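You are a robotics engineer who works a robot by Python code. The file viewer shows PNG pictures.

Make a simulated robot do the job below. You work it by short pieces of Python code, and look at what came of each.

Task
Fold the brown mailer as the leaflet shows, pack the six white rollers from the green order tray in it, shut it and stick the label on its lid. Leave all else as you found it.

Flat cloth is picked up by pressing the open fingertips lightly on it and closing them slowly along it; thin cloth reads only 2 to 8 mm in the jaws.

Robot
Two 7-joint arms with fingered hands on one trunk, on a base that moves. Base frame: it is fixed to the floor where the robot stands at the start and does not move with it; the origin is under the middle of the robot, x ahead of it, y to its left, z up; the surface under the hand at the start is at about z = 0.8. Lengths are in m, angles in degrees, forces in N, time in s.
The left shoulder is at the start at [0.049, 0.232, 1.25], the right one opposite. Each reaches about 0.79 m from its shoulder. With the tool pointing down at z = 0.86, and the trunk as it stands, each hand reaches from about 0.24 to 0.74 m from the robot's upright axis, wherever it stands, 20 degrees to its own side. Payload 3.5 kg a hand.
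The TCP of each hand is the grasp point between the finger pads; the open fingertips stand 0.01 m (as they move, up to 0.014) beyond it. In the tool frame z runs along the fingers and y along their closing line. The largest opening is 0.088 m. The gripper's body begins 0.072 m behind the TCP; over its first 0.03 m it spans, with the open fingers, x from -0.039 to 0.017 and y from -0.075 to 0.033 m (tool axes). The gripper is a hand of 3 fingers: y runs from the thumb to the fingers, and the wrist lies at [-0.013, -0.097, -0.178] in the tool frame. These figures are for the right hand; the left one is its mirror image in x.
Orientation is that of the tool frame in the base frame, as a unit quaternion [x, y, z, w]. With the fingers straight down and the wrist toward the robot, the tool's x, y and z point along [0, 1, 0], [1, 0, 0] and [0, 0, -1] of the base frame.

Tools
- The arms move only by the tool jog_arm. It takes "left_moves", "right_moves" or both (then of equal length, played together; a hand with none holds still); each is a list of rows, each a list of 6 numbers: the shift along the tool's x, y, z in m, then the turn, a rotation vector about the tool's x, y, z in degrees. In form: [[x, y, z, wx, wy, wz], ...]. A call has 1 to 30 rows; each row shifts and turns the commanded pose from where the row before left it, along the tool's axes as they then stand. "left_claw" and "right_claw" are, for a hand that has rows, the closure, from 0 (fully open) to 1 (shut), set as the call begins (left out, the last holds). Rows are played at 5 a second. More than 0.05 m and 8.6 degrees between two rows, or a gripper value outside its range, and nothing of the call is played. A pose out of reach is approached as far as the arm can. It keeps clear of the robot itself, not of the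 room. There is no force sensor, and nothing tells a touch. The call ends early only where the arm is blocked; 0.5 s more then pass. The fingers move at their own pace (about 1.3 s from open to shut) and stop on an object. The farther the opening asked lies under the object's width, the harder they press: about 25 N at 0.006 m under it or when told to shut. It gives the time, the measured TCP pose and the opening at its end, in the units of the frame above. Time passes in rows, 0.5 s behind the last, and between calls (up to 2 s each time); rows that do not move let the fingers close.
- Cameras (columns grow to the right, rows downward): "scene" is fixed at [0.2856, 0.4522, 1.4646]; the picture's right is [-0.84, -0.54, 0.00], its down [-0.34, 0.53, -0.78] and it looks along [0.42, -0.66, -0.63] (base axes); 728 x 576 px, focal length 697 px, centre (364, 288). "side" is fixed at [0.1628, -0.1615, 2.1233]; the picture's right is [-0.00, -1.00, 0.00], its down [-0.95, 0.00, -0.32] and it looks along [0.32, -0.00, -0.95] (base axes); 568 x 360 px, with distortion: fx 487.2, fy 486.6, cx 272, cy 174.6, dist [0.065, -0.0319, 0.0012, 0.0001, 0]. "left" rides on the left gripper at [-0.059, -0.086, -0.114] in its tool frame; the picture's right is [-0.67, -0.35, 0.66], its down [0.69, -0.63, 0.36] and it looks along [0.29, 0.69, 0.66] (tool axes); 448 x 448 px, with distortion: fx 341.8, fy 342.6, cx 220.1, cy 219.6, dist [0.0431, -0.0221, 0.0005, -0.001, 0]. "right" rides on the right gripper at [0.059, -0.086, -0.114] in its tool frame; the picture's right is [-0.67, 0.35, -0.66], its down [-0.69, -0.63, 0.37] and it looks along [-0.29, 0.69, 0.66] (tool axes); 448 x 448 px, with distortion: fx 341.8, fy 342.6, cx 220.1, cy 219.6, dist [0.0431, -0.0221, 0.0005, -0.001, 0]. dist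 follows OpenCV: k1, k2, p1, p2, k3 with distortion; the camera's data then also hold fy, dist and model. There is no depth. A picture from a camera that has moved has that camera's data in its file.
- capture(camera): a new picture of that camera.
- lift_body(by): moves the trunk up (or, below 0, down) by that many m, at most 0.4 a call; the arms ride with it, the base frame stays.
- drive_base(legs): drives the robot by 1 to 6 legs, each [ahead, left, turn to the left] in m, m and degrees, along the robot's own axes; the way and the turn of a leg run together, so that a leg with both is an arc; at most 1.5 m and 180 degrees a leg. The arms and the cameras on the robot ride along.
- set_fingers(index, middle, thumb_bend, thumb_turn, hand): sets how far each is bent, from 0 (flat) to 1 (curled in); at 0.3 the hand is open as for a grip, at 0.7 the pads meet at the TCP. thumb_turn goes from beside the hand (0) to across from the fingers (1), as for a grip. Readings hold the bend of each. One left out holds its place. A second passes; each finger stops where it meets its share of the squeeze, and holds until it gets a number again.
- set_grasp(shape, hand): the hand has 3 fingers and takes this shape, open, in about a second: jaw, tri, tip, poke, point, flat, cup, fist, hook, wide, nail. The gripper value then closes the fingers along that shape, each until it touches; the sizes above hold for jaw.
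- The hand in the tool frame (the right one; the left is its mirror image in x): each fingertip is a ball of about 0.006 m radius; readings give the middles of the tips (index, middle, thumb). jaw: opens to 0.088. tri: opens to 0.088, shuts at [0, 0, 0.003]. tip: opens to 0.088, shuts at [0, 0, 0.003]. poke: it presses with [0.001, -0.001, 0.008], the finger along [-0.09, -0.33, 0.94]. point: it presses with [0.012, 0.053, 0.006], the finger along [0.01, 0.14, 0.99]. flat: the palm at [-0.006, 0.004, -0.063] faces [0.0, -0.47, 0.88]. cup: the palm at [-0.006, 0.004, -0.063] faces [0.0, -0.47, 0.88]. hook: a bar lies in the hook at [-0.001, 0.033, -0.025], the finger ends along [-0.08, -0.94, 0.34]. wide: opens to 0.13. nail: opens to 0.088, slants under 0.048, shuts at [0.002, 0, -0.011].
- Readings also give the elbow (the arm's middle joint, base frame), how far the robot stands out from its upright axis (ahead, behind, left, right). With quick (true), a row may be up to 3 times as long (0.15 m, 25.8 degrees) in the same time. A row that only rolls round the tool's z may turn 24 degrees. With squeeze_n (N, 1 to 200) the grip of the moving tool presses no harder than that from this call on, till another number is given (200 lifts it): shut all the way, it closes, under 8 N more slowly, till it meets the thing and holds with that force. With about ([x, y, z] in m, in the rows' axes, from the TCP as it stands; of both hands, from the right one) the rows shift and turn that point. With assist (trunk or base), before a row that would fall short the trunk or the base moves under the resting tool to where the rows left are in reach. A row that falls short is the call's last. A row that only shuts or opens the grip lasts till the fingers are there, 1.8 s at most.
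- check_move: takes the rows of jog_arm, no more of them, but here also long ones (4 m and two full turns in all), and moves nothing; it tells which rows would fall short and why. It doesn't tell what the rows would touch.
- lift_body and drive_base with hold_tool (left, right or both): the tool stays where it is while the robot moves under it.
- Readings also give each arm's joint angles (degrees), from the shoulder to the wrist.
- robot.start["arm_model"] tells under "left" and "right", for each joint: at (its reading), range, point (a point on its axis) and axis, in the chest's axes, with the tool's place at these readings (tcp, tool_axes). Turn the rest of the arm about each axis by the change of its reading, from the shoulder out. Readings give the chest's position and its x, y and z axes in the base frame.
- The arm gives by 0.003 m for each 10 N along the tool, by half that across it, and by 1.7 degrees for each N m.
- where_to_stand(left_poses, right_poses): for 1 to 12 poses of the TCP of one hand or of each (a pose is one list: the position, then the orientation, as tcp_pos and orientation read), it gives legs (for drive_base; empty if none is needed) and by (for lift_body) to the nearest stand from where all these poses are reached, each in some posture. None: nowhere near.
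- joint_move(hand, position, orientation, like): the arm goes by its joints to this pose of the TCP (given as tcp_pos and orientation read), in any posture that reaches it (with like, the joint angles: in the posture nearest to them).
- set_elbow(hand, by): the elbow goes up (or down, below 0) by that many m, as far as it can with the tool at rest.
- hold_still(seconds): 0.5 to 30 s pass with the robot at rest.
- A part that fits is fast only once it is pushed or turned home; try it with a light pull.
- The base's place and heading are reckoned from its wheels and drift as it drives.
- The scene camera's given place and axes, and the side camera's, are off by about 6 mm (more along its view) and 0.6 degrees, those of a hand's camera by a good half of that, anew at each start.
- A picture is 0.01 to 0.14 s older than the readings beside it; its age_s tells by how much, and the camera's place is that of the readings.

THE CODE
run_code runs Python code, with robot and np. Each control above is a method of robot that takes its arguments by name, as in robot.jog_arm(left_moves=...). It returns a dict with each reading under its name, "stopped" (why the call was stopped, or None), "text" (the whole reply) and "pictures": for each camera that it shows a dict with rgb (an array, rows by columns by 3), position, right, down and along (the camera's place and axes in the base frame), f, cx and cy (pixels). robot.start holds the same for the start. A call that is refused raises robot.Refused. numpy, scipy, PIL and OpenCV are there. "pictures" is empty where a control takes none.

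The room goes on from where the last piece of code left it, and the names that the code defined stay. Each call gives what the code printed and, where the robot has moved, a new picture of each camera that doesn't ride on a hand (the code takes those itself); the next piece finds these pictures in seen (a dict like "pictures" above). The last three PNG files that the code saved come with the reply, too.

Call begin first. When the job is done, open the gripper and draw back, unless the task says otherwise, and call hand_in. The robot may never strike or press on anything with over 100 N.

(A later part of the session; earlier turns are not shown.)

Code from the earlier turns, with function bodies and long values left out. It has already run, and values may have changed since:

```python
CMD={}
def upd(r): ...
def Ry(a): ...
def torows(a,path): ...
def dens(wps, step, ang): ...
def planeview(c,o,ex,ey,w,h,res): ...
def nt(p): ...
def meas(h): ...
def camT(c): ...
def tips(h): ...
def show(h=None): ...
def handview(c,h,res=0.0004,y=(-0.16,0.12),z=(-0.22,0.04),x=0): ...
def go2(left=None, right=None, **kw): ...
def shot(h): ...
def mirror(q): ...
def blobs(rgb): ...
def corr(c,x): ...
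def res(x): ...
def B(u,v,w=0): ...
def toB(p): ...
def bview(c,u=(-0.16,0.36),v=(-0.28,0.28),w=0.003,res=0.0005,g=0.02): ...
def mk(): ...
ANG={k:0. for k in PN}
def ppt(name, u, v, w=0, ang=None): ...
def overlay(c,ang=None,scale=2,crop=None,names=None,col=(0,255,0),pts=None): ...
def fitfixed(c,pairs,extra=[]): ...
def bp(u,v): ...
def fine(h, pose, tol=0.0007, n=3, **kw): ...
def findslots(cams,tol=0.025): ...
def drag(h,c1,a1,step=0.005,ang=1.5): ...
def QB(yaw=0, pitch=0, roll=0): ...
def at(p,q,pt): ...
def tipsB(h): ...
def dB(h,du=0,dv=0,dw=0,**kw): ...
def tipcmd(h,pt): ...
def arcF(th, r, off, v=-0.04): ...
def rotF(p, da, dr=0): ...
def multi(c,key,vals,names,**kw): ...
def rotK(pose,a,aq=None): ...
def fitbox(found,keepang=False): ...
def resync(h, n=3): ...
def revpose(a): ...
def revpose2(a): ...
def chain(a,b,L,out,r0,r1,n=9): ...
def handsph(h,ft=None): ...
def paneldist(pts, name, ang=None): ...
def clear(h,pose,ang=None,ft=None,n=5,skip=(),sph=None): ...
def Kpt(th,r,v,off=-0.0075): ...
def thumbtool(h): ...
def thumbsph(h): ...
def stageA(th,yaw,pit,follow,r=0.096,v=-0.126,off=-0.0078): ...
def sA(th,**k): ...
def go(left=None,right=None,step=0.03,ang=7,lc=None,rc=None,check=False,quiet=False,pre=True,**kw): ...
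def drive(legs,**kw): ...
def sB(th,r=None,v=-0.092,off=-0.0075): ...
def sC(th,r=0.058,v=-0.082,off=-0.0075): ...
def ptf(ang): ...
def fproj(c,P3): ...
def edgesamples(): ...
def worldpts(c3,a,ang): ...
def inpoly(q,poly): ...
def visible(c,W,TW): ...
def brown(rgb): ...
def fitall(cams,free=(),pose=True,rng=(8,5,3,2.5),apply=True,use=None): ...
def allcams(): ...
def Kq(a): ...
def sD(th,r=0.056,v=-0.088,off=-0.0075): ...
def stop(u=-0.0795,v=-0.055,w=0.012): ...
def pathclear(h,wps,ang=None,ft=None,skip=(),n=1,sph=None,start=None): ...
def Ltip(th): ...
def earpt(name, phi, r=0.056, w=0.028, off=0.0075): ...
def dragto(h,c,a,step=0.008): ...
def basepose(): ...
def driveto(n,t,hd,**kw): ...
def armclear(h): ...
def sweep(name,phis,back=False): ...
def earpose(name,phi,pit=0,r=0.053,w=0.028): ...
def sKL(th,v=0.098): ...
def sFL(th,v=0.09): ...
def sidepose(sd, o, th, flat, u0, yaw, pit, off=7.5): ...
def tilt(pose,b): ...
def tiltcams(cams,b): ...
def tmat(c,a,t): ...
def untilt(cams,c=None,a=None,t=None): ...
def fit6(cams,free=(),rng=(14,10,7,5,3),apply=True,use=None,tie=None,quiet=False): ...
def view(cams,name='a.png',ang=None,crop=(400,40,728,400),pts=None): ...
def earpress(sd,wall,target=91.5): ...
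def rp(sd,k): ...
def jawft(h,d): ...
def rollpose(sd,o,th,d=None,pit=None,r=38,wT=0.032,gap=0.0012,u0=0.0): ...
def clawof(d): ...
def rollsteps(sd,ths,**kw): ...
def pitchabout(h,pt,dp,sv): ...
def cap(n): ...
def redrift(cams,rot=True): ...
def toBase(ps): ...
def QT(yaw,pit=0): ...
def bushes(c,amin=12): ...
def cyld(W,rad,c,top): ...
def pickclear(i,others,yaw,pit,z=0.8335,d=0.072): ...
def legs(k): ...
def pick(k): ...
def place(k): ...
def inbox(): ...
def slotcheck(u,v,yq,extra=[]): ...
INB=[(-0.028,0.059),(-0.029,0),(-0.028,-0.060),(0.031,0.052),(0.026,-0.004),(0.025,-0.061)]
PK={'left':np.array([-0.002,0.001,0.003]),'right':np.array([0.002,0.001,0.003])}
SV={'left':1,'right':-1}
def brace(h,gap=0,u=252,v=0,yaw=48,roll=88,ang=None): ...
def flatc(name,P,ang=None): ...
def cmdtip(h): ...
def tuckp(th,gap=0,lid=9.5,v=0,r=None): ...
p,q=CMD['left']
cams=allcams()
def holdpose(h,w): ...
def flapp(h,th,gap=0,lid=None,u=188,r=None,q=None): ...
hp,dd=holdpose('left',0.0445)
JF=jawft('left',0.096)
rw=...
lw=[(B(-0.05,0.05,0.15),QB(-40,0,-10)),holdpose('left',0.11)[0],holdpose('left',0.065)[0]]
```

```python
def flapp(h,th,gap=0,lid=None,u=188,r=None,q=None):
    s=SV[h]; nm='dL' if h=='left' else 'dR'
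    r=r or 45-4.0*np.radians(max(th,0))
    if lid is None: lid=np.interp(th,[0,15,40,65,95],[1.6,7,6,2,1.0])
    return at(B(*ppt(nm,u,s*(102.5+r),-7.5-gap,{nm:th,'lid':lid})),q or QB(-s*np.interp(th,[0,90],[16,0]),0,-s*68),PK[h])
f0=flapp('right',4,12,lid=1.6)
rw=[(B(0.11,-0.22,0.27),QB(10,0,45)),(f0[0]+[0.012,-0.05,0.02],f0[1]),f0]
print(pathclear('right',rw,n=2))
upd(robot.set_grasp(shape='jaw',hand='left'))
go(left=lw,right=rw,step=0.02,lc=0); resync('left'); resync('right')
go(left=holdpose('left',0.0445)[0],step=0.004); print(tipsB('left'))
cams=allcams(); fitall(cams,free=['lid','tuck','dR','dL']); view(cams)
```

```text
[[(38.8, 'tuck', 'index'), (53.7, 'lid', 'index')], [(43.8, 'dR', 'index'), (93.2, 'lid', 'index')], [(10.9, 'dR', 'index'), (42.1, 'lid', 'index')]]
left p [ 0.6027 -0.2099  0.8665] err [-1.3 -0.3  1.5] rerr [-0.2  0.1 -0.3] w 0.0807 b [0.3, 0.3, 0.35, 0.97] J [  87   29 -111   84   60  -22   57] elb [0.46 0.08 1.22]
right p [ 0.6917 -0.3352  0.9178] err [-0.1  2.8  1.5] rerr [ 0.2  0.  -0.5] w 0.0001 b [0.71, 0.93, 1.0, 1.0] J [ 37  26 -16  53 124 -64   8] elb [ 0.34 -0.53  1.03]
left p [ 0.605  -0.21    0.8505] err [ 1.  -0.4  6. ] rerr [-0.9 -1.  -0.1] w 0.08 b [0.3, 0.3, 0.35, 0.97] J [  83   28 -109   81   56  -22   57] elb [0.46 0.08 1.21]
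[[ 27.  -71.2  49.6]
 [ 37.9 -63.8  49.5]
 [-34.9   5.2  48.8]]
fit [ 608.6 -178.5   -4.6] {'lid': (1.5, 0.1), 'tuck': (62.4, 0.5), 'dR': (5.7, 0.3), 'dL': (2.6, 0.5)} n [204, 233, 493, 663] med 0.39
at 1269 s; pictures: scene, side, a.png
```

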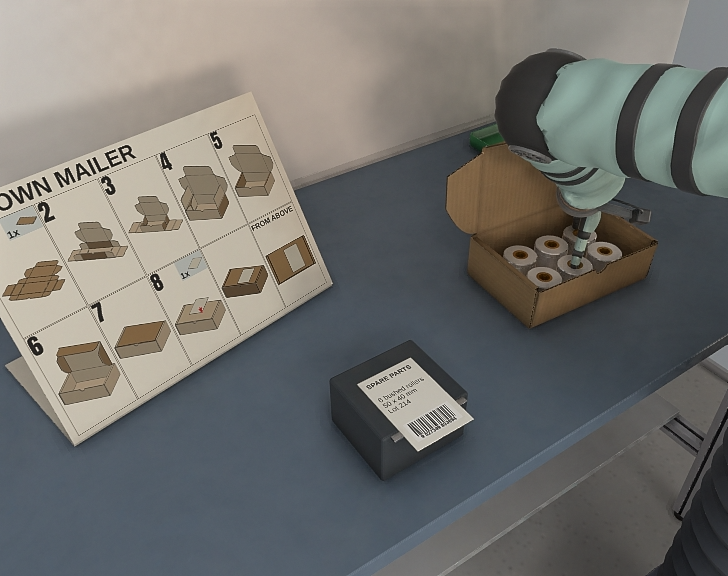

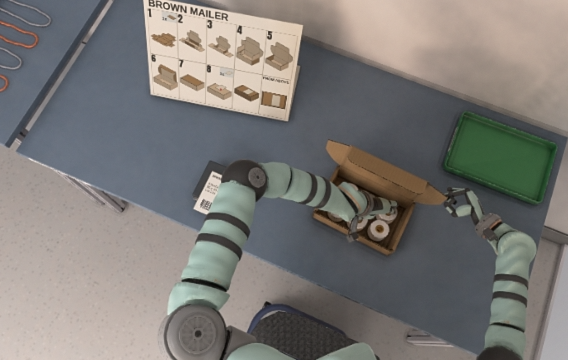

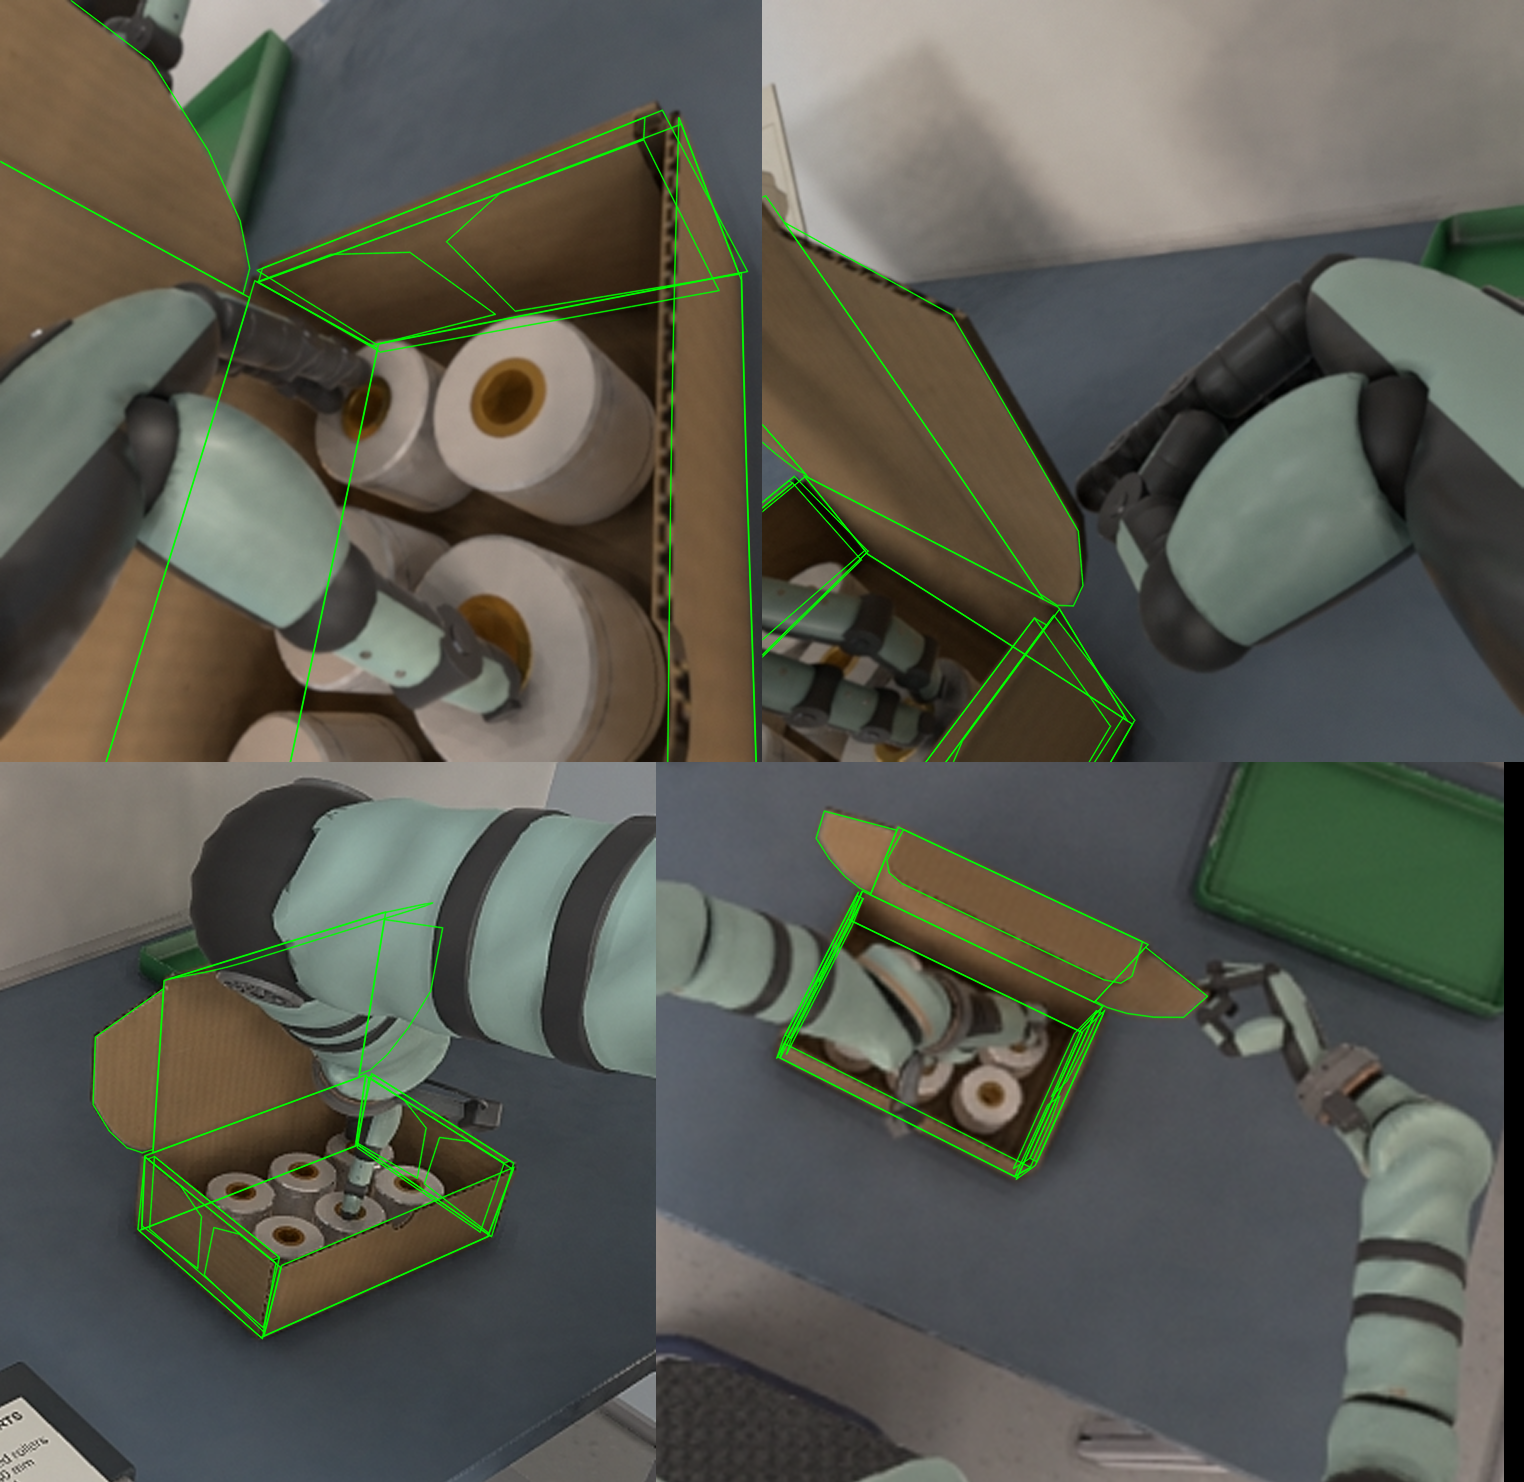

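```python
print(flatc('dR',tips('right')[0]))
go(right=[flapp('right',5,0,lid=1.6)]+[flapp('right',t) for t in range(10,46,5)],step=0.004)
ANG.update(dR=40,lid=6); cams=allcams(); fitall(cams,free=['lid','dR'],rng=(10,6,4,2.5)); view(cams); print(flatc('dR',tips('right')[0]))
```

```text
[ 191.1 -146.1  -17.4]
right p [ 0.6465 -0.3243  0.9172] err [-1.5 -1.1  0.5] rerr [-0.2  0.   0.5] w 0.0001 b [0.71, 0.93, 1.0, 1.0] J [ 24  30 -19  76 112 -48  18] elb [ 0.28 -0.56  1.  ]
fit [ 607.8 -178.2   -4.4] {'lid': (13.2, 0.1), 'dR': (34.8, 0.5)} n [154, 134, 535, 523] med 0.47
[ 191.9 -143.9   -6.2]
at 1273 s; pictures: scene, side, a.png
```

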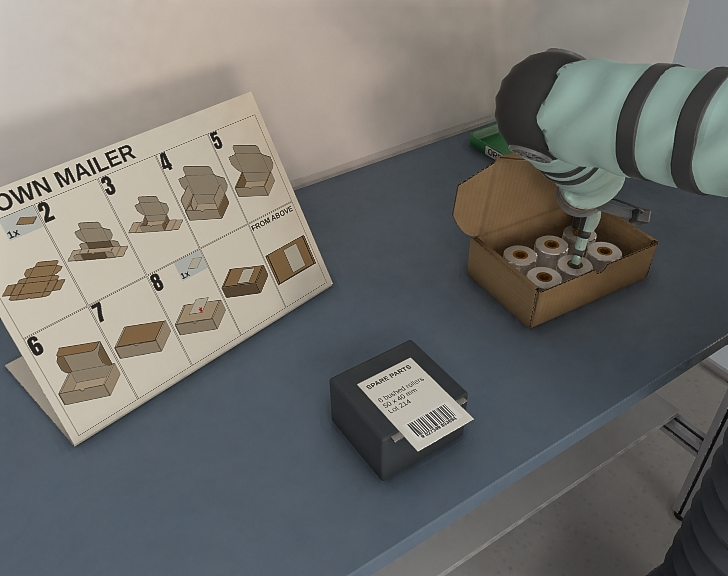

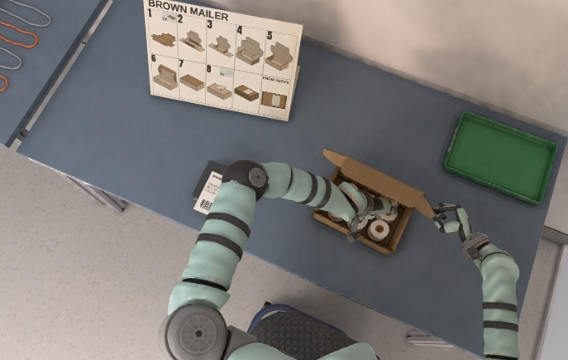

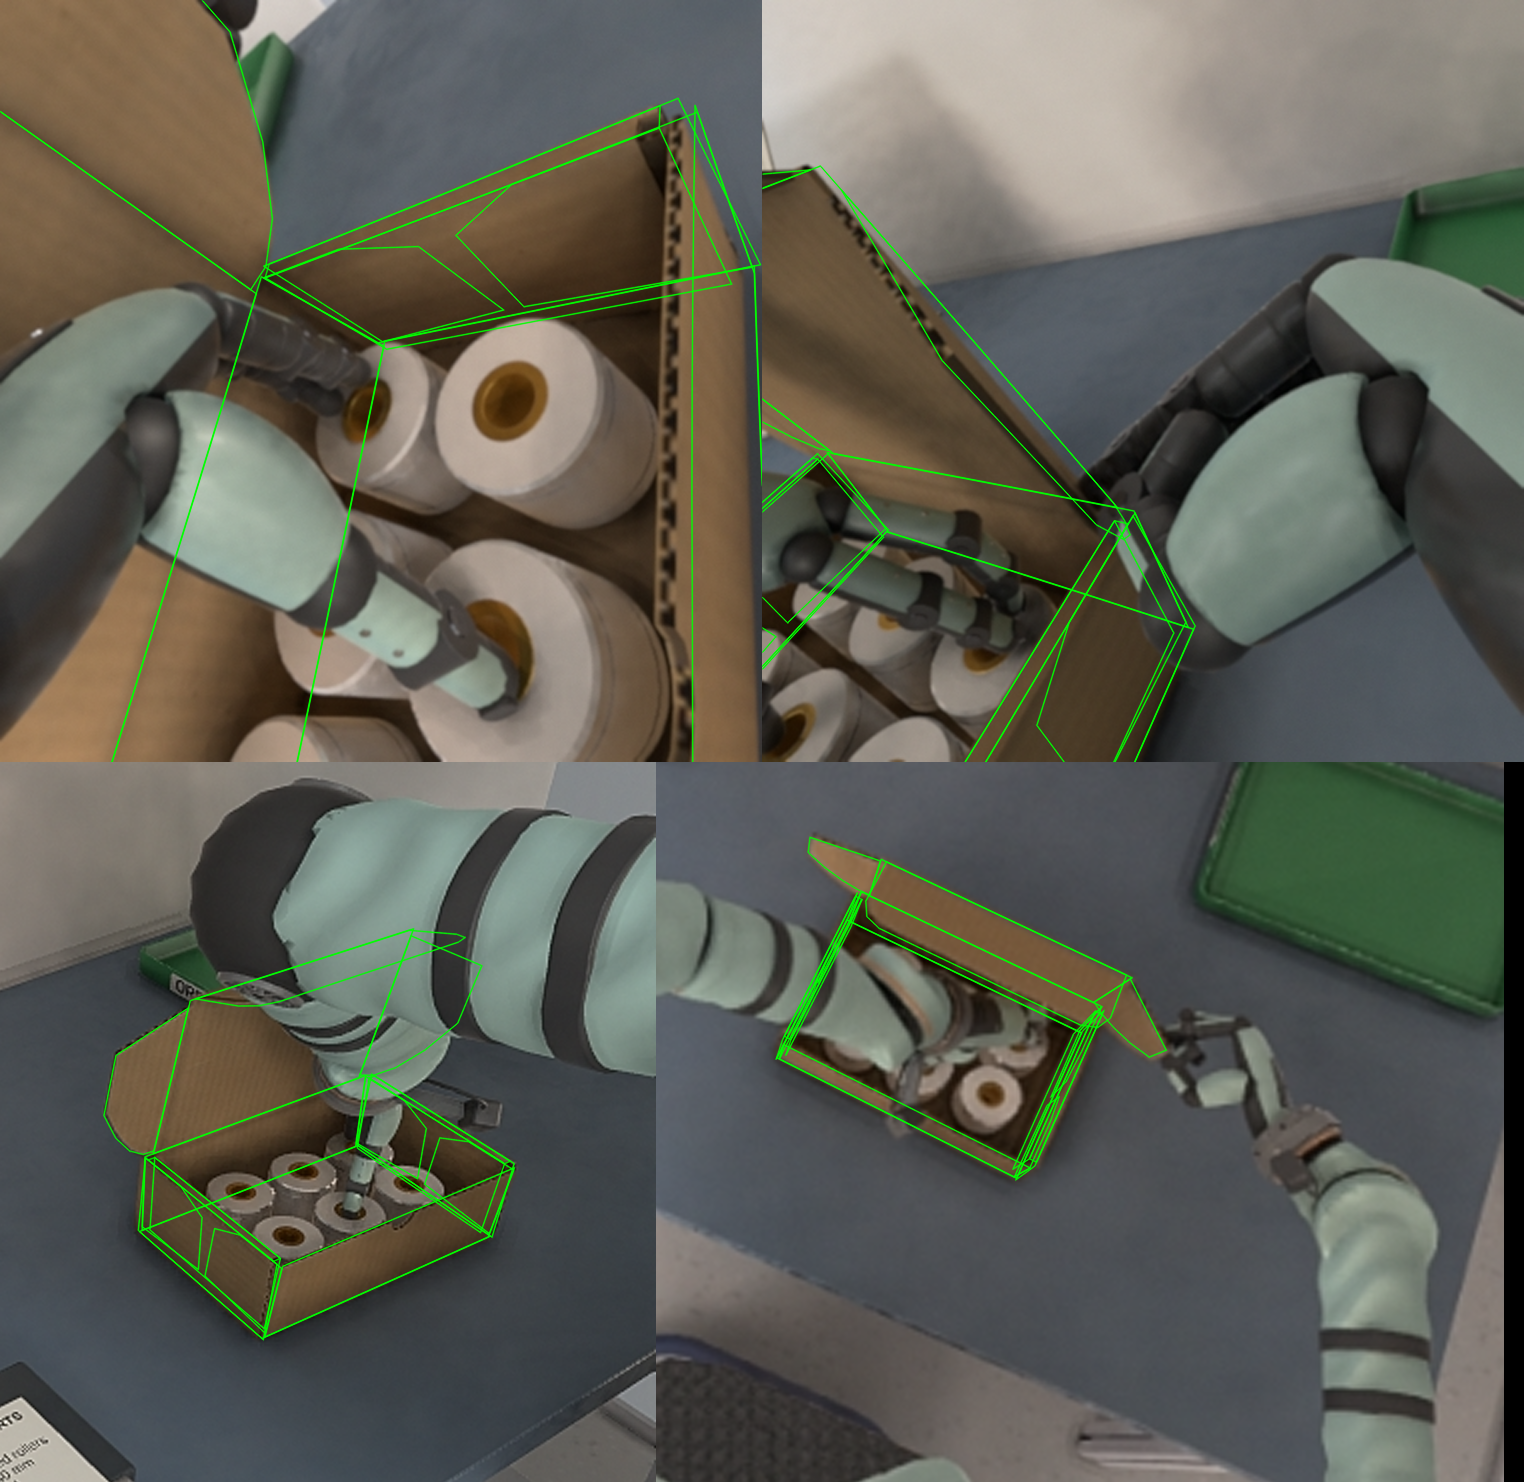

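```python
print(clear('left',CMD['left'],n=3))
def fl2(h,th,lid,r,u=190,gap=0): return flapp(h,th,gap,lid=lid,u=u,r=r,q=QB(-SV[h]*np.interp(th,[0,90],[10,0]),0,-SV[h]*68))
go(right=[fl2('right',t,l,r) for t,l,r in [(42,12,41),(48,10.5,40.5),(54,9,40),(60,7,40),(66,5,39.5),(72,3.5,39)]],step=0.003)
ANG.update(dR=68,lid=5); cams=allcams(); fitall(cams,free=['lid','dR'],rng=(10,6,4,2.5)); view(cams); print(flatc('dR',tips('right')[0]))
```

```text
[(0.2, 'tuck', 'wrist'), (24.2, 'lid', 'middle'), (25.2, 'K', 'middle')]
right p [ 0.637  -0.308   0.9203] err [-2.5 -1.8  0.8] rerr [-0.2  0.1  0.4] w 0.0001 b [0.71, 0.93, 1.0, 1.0] J [ 21  31 -23  85  99 -36  27] elb [ 0.26 -0.57  1.  ]
fit [ 608.  -177.7   -4.4] {'lid': (9.0, 0.1), 'dR': (65.8, 0.4)} n [176, 171, 531, 599] med 0.49
[ 194.3 -142.1   -6.3]
at 1276 s; pictures: scene, side, a.png
```

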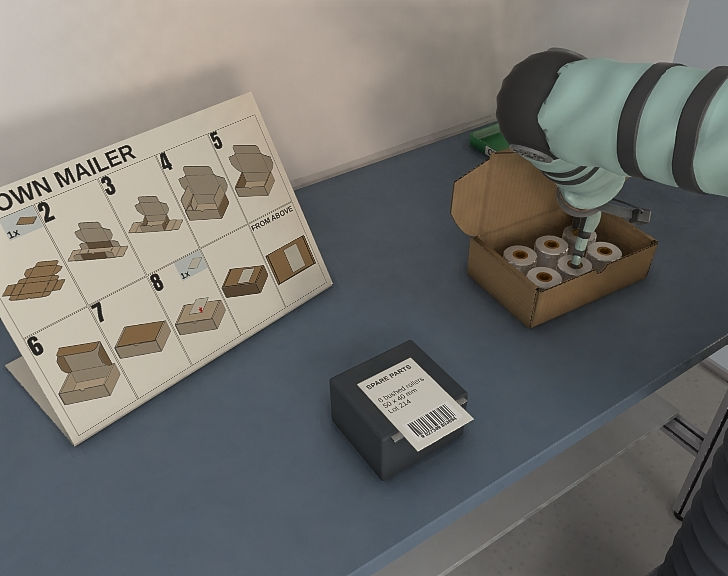

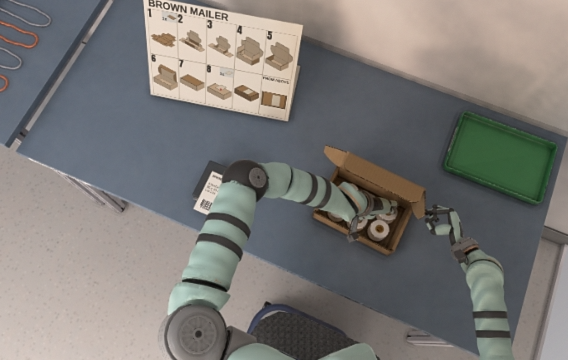

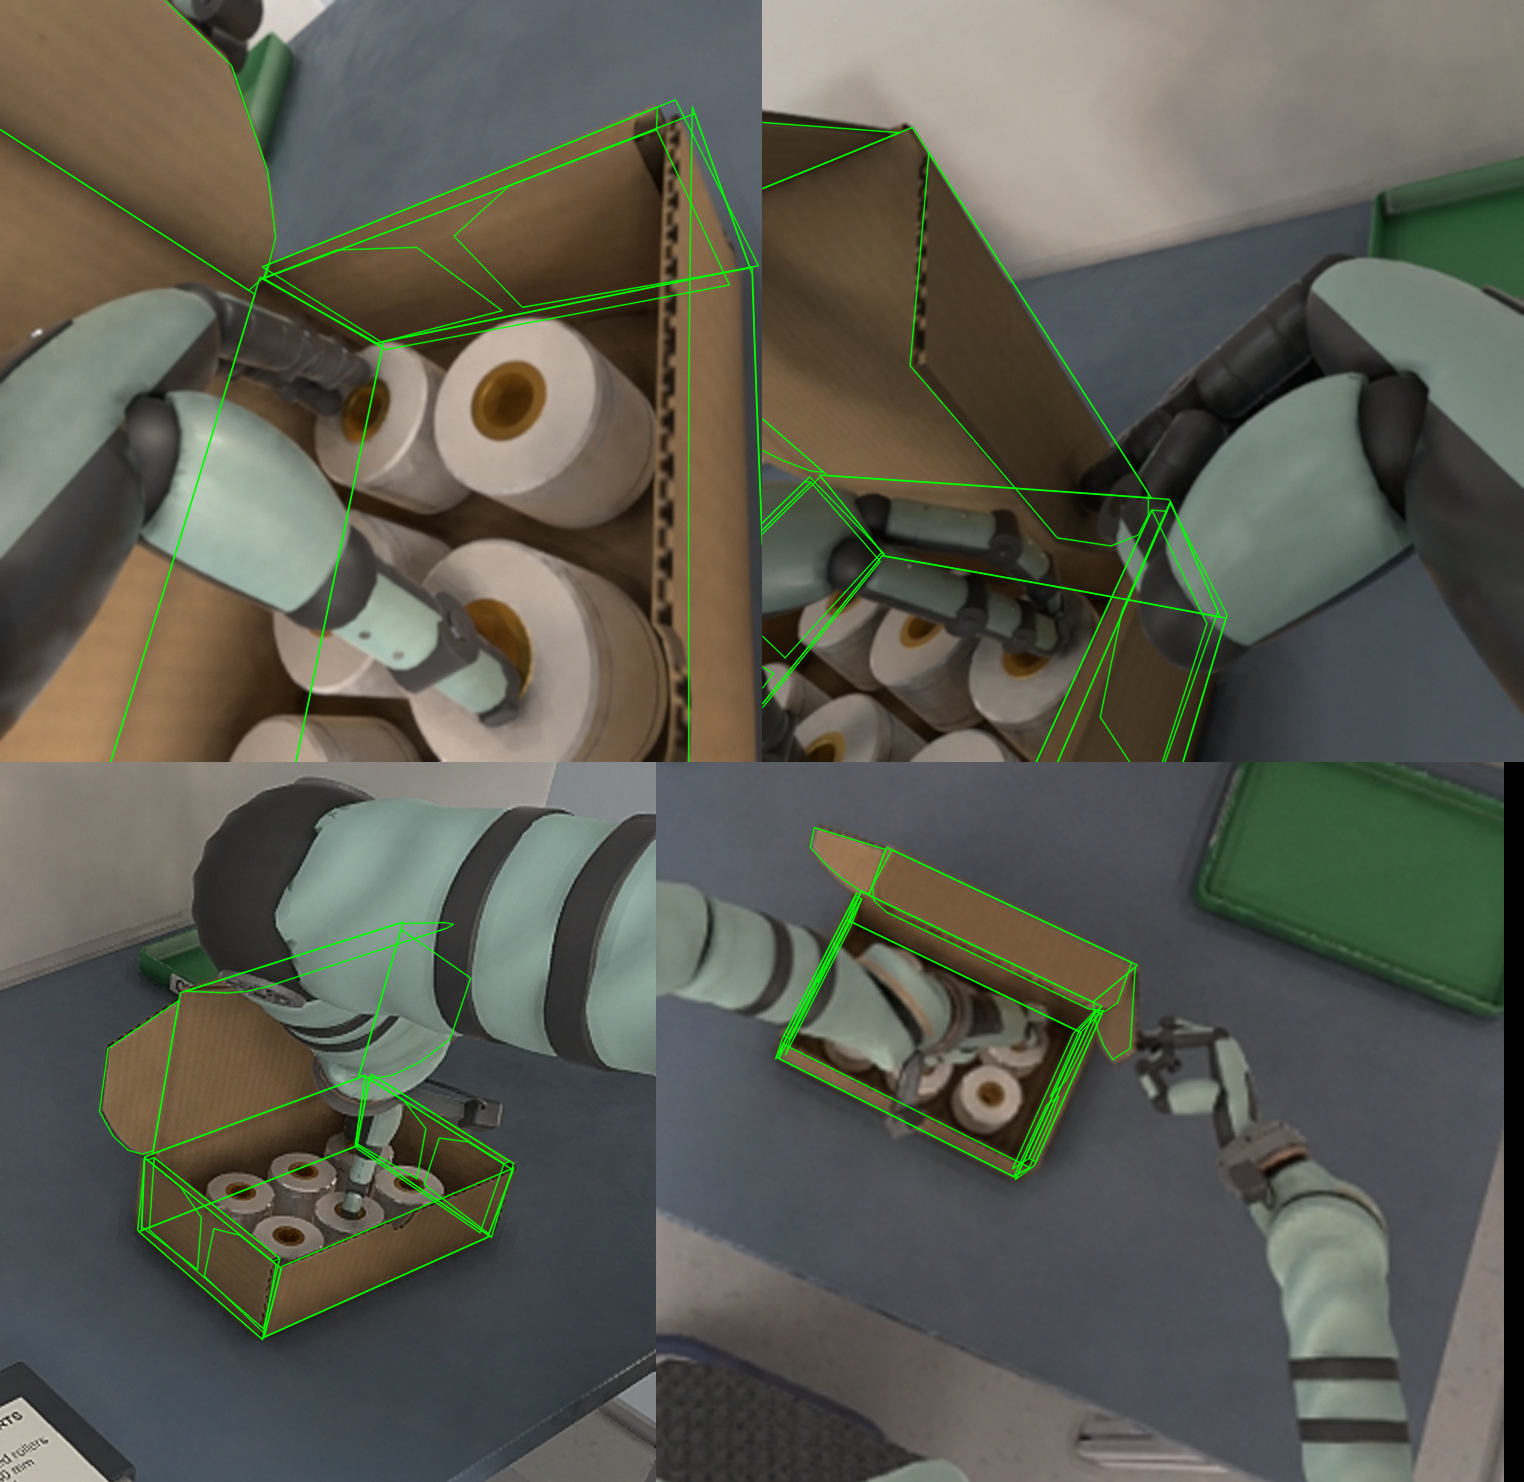

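```python
go(right=[fl2('right',t,l,r) for t,l,r in [(78,3,38),(84,2.5,37.5),(89,2,37),(93,2,36.5)]],step=0.003)
ANG.update(dR=90,lid=6); cams=allcams(); fitall(cams,free=['lid','dR'],rng=(8,6,4,2.5)); view(cams,'b.png'); print(flatc('dR',tips('right')[0]))
go(right=[fl2('right',t,l,r) for t,l,r in [(80,3,38),(65,4,40),(50,4,41)]]+[fl2('right',50,4,41,gap=25),(B(0.0,-0.2,0.15),QB(15,0,55))],step=0.008,quiet=True)
ANG.update(dR=60,lid=5); cams=allcams(); fitall(cams,free=['lid','dR','tuck'],rng=(8,6,4,2.5)); view(cams)
```

```text
right p [ 0.6367 -0.2951  0.9201] err [-3.1 -2.9 -0.4] rerr [-0.2 -0.3  0.3] w 0.0001 b [0.71, 0.93, 1.0, 1.0] J [ 21  30 -25  88  90 -32  34] elb [ 0.26 -0.57  1.  ]
fit [ 608.4 -178.2   -4.4] {'lid': (7.1, 0.1), 'dR': (87.2, 0.4)} n [226, 151, 540, 594] med 0.53
[ 193.1 -140.1   -6.8]
fit [ 608.7 -178.4   -4.4] {'lid': (7.2, 0.1), 'dR': (57.4, 0.4), 'tuck': (57.5, 0.4)} n [217, 400, 540, 680] med 0.54
at 1284 s; pictures: scene, side, b.png, a.png
```

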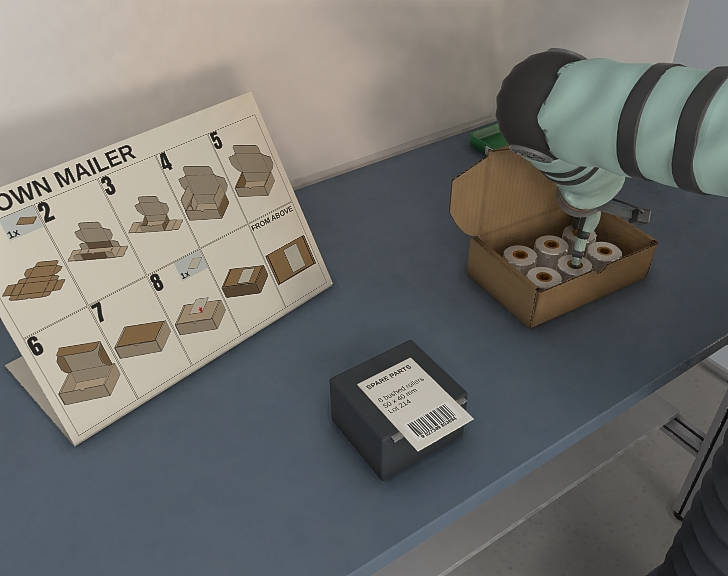

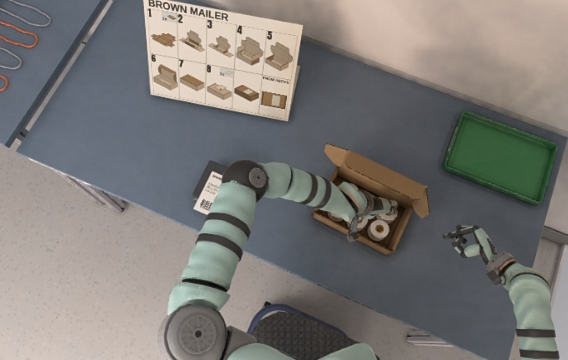

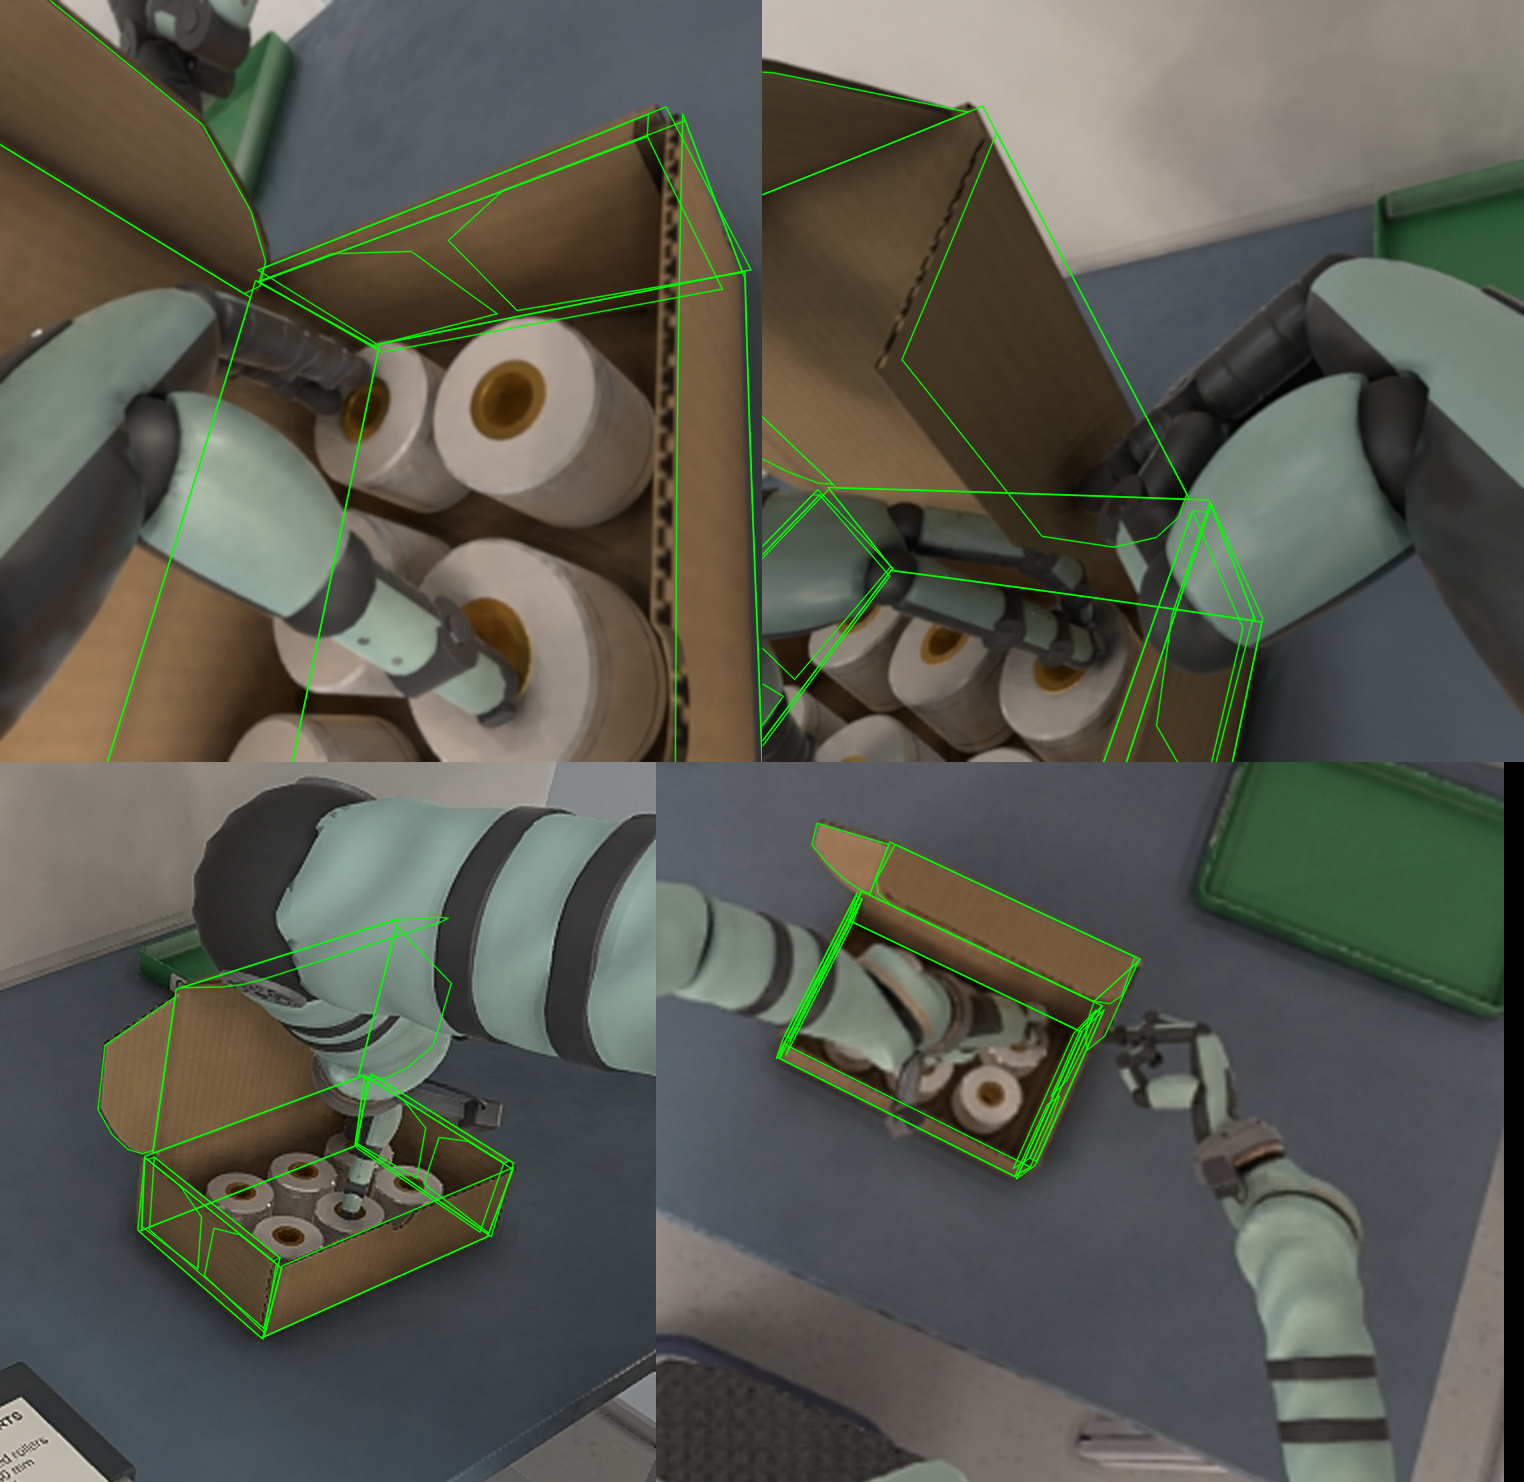

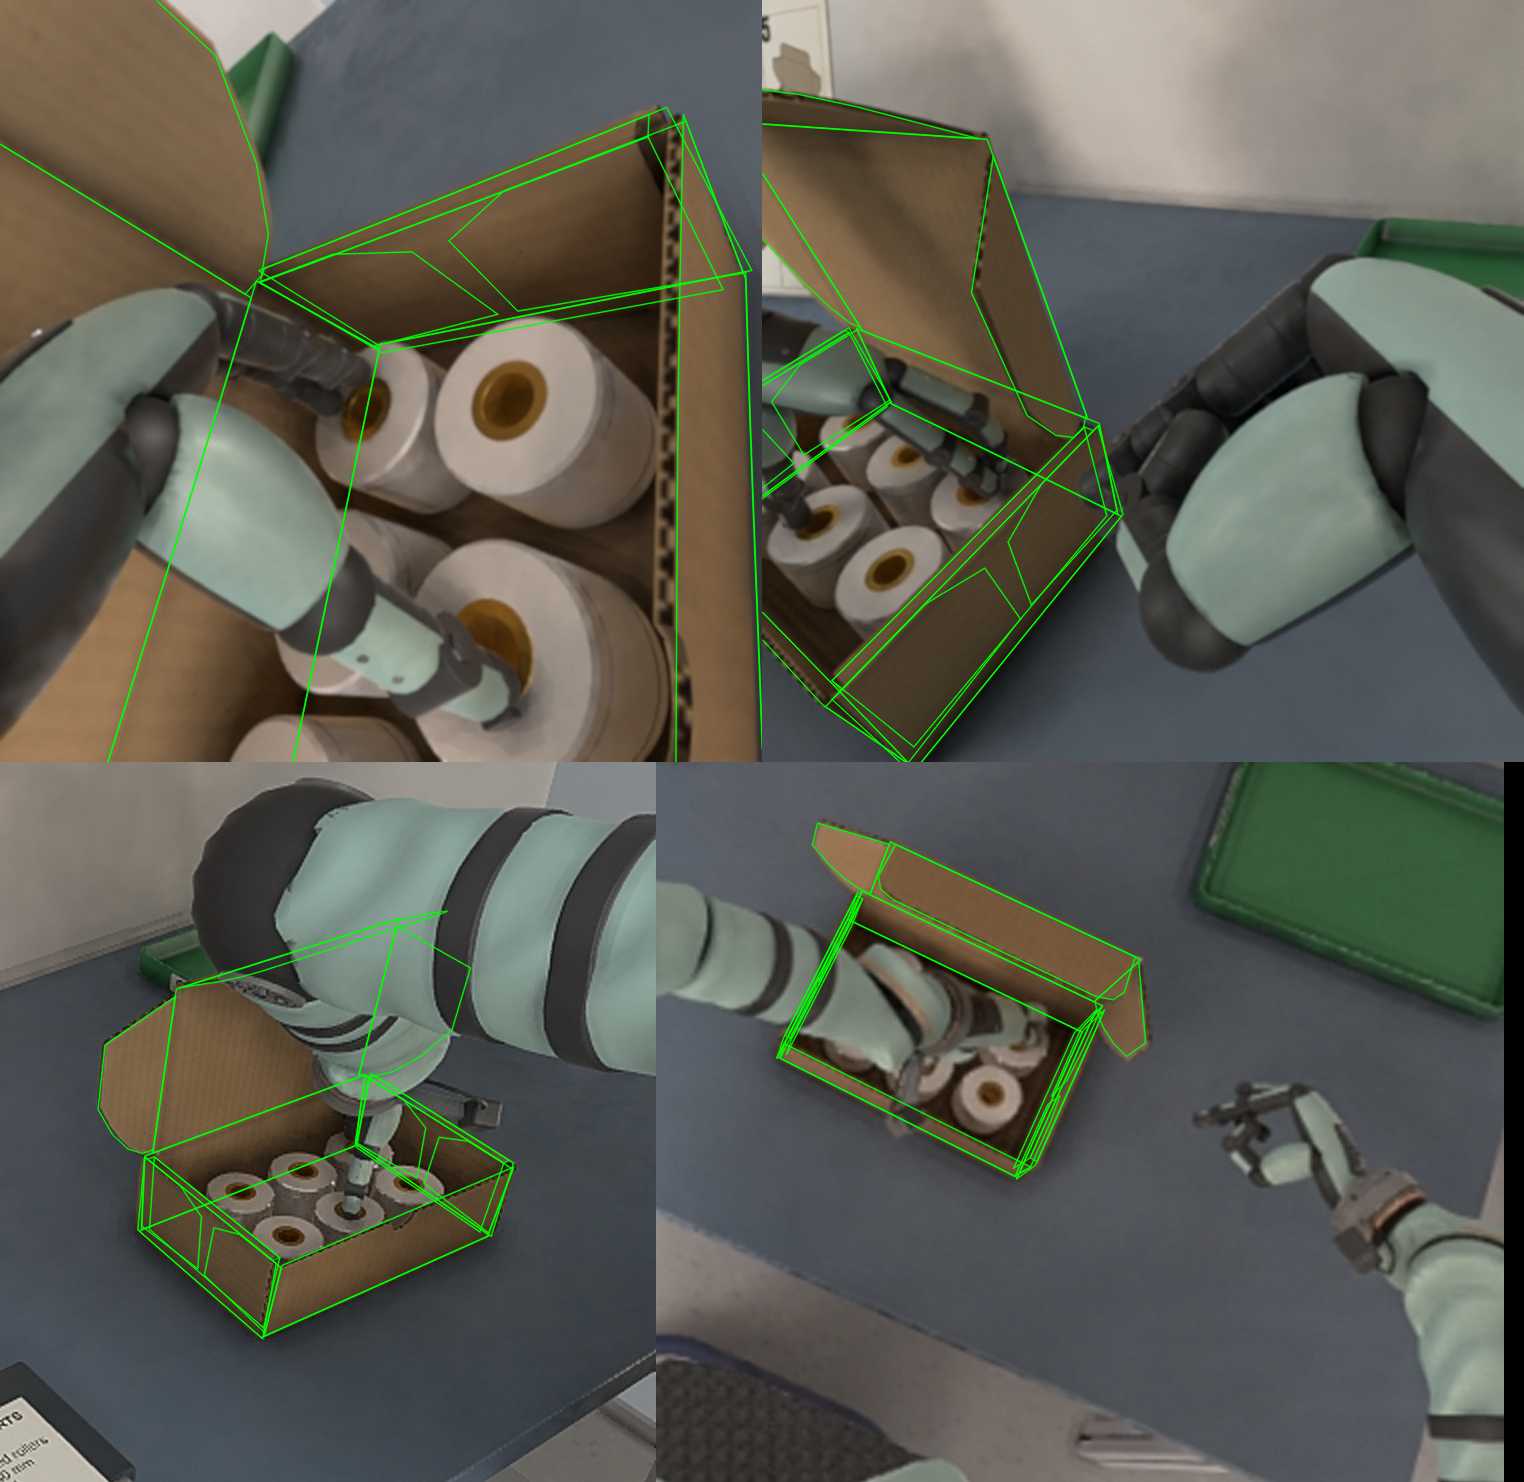

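```python
p,q=CMD['left']; lw=[(p+[0,0,0.016],q),(p+[-0.025,0.01,0.05],q),(B(-0.08,0.05,0.14),QB(-40,0,-10)),(B(-0.05,0.2,0.16),QB(-15,0,-45))]
print(pathclear('left',lw,n=2))
go(left=lw[:1],step=0.006,quiet=True); go(left=lw[1:],step=0.02)
upd(robot.set_grasp(shape='poke',hand='left')); upd(robot.set_grasp(shape='jaw',hand='right'))
cams=allcams(); fitall(cams,free=['lid','dR','tuck','dL'],rng=(8,6,4,2.5))
def holdR(w,du=0):
    a=np.array(INB[3]); b=np.array(INB[1]); m=(a+b)/2; d=a-b
    return at(B(m[0]+du,m[1],w),QB(np.degrees(np.arctan2(d[1],d[0])),0,-7),[-0.001,0,0])
rw=[(B(-0.09,-0.06,0.14),QB(35,0,10)),holdR(0.10,-0.02),holdR(0.065)]
print(pathclear('right',rw+[holdR(0.05)],n=2)); print(clear('right',holdR(0.05),ang={'lid':14,'dL':95},n=3))
f0=flapp('left',2.5,12,lid=ANG['lid'])
lw=[(B(0.04,0.23,0.15),QB(-15,0,-60)),(f0[0]+[0.012,0.05,0.02],f0[1]),f0]
print(pathclear('left',lw,n=2))
go(left=lw+[flapp('left',t) for t in (30,60,94)],right=rw+[holdR(0.0445)]*3,check=True); view(cams)
```

```text
[[(20.5, 'tuck', 'wrist'), (25.8, 'lid', 'middle')], [(18.4, 'F', 'thumb'), (30.9, 'tuck', 'flange')], [(25.8, 'F', 'thumb'), (41.9, 'tuck', 'flange')], [(50.1, 'tuck', 'middle'), (75.6, 'F', 'thumb')]]
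left p [0.5747 0.0258 0.9574] err [ 0.5  1.  -2.6] rerr [ 0.  -0.1  0.1] w 0.082 b [0.3, 0.3, 0.34, 0.97] J [  94   67 -136   97   43   34   82] elb [0.37 0.25 1.31]
fit [ 608.5 -178.7   -4.9] {'lid': (7.3, 0.1), 'dR': (58.1, 0.4), 'tuck': (57.5, 0.3), 'dL': (4.2, 0.4)} n [531, 479, 606, 718] med 0.58
[[(-3.8, 'dR', 'middle'), (53.1, 'lid', 'middle')], [(27.7, 'F', 'thumb'), (39.3, 'lid', 'middle')], [(21.2, 'lid', 'middle'), (23.7, 'K', 'middle')], [(21.3, 'lid', 'middle'), (23.5, 'K', 'middle')]]
[(20.5, 'lid', 'middle'), (22.0, 'K', 'middle'), (22.9, 'tuck', 'wrist')]
[[(63.2, 'dL', 'index'), (84.2, 'disp', 'flange')], [(39.8, 'dL', 'index'), (86.1, 'disp', 'wrist')], [(13.1, 'dL', 'thumb'), (41.1, 'lid', 'index')]]
17 rows: left hand would fall short: row 10, 11 (row 10: the arm is stretched; short by 0.009 m and 1.0 degrees; another posture of the arm reaches the last pose; with assist the robot looks for a place from which the rows are in reach)
at 1293 s; pictures: scene, side, a.png
```

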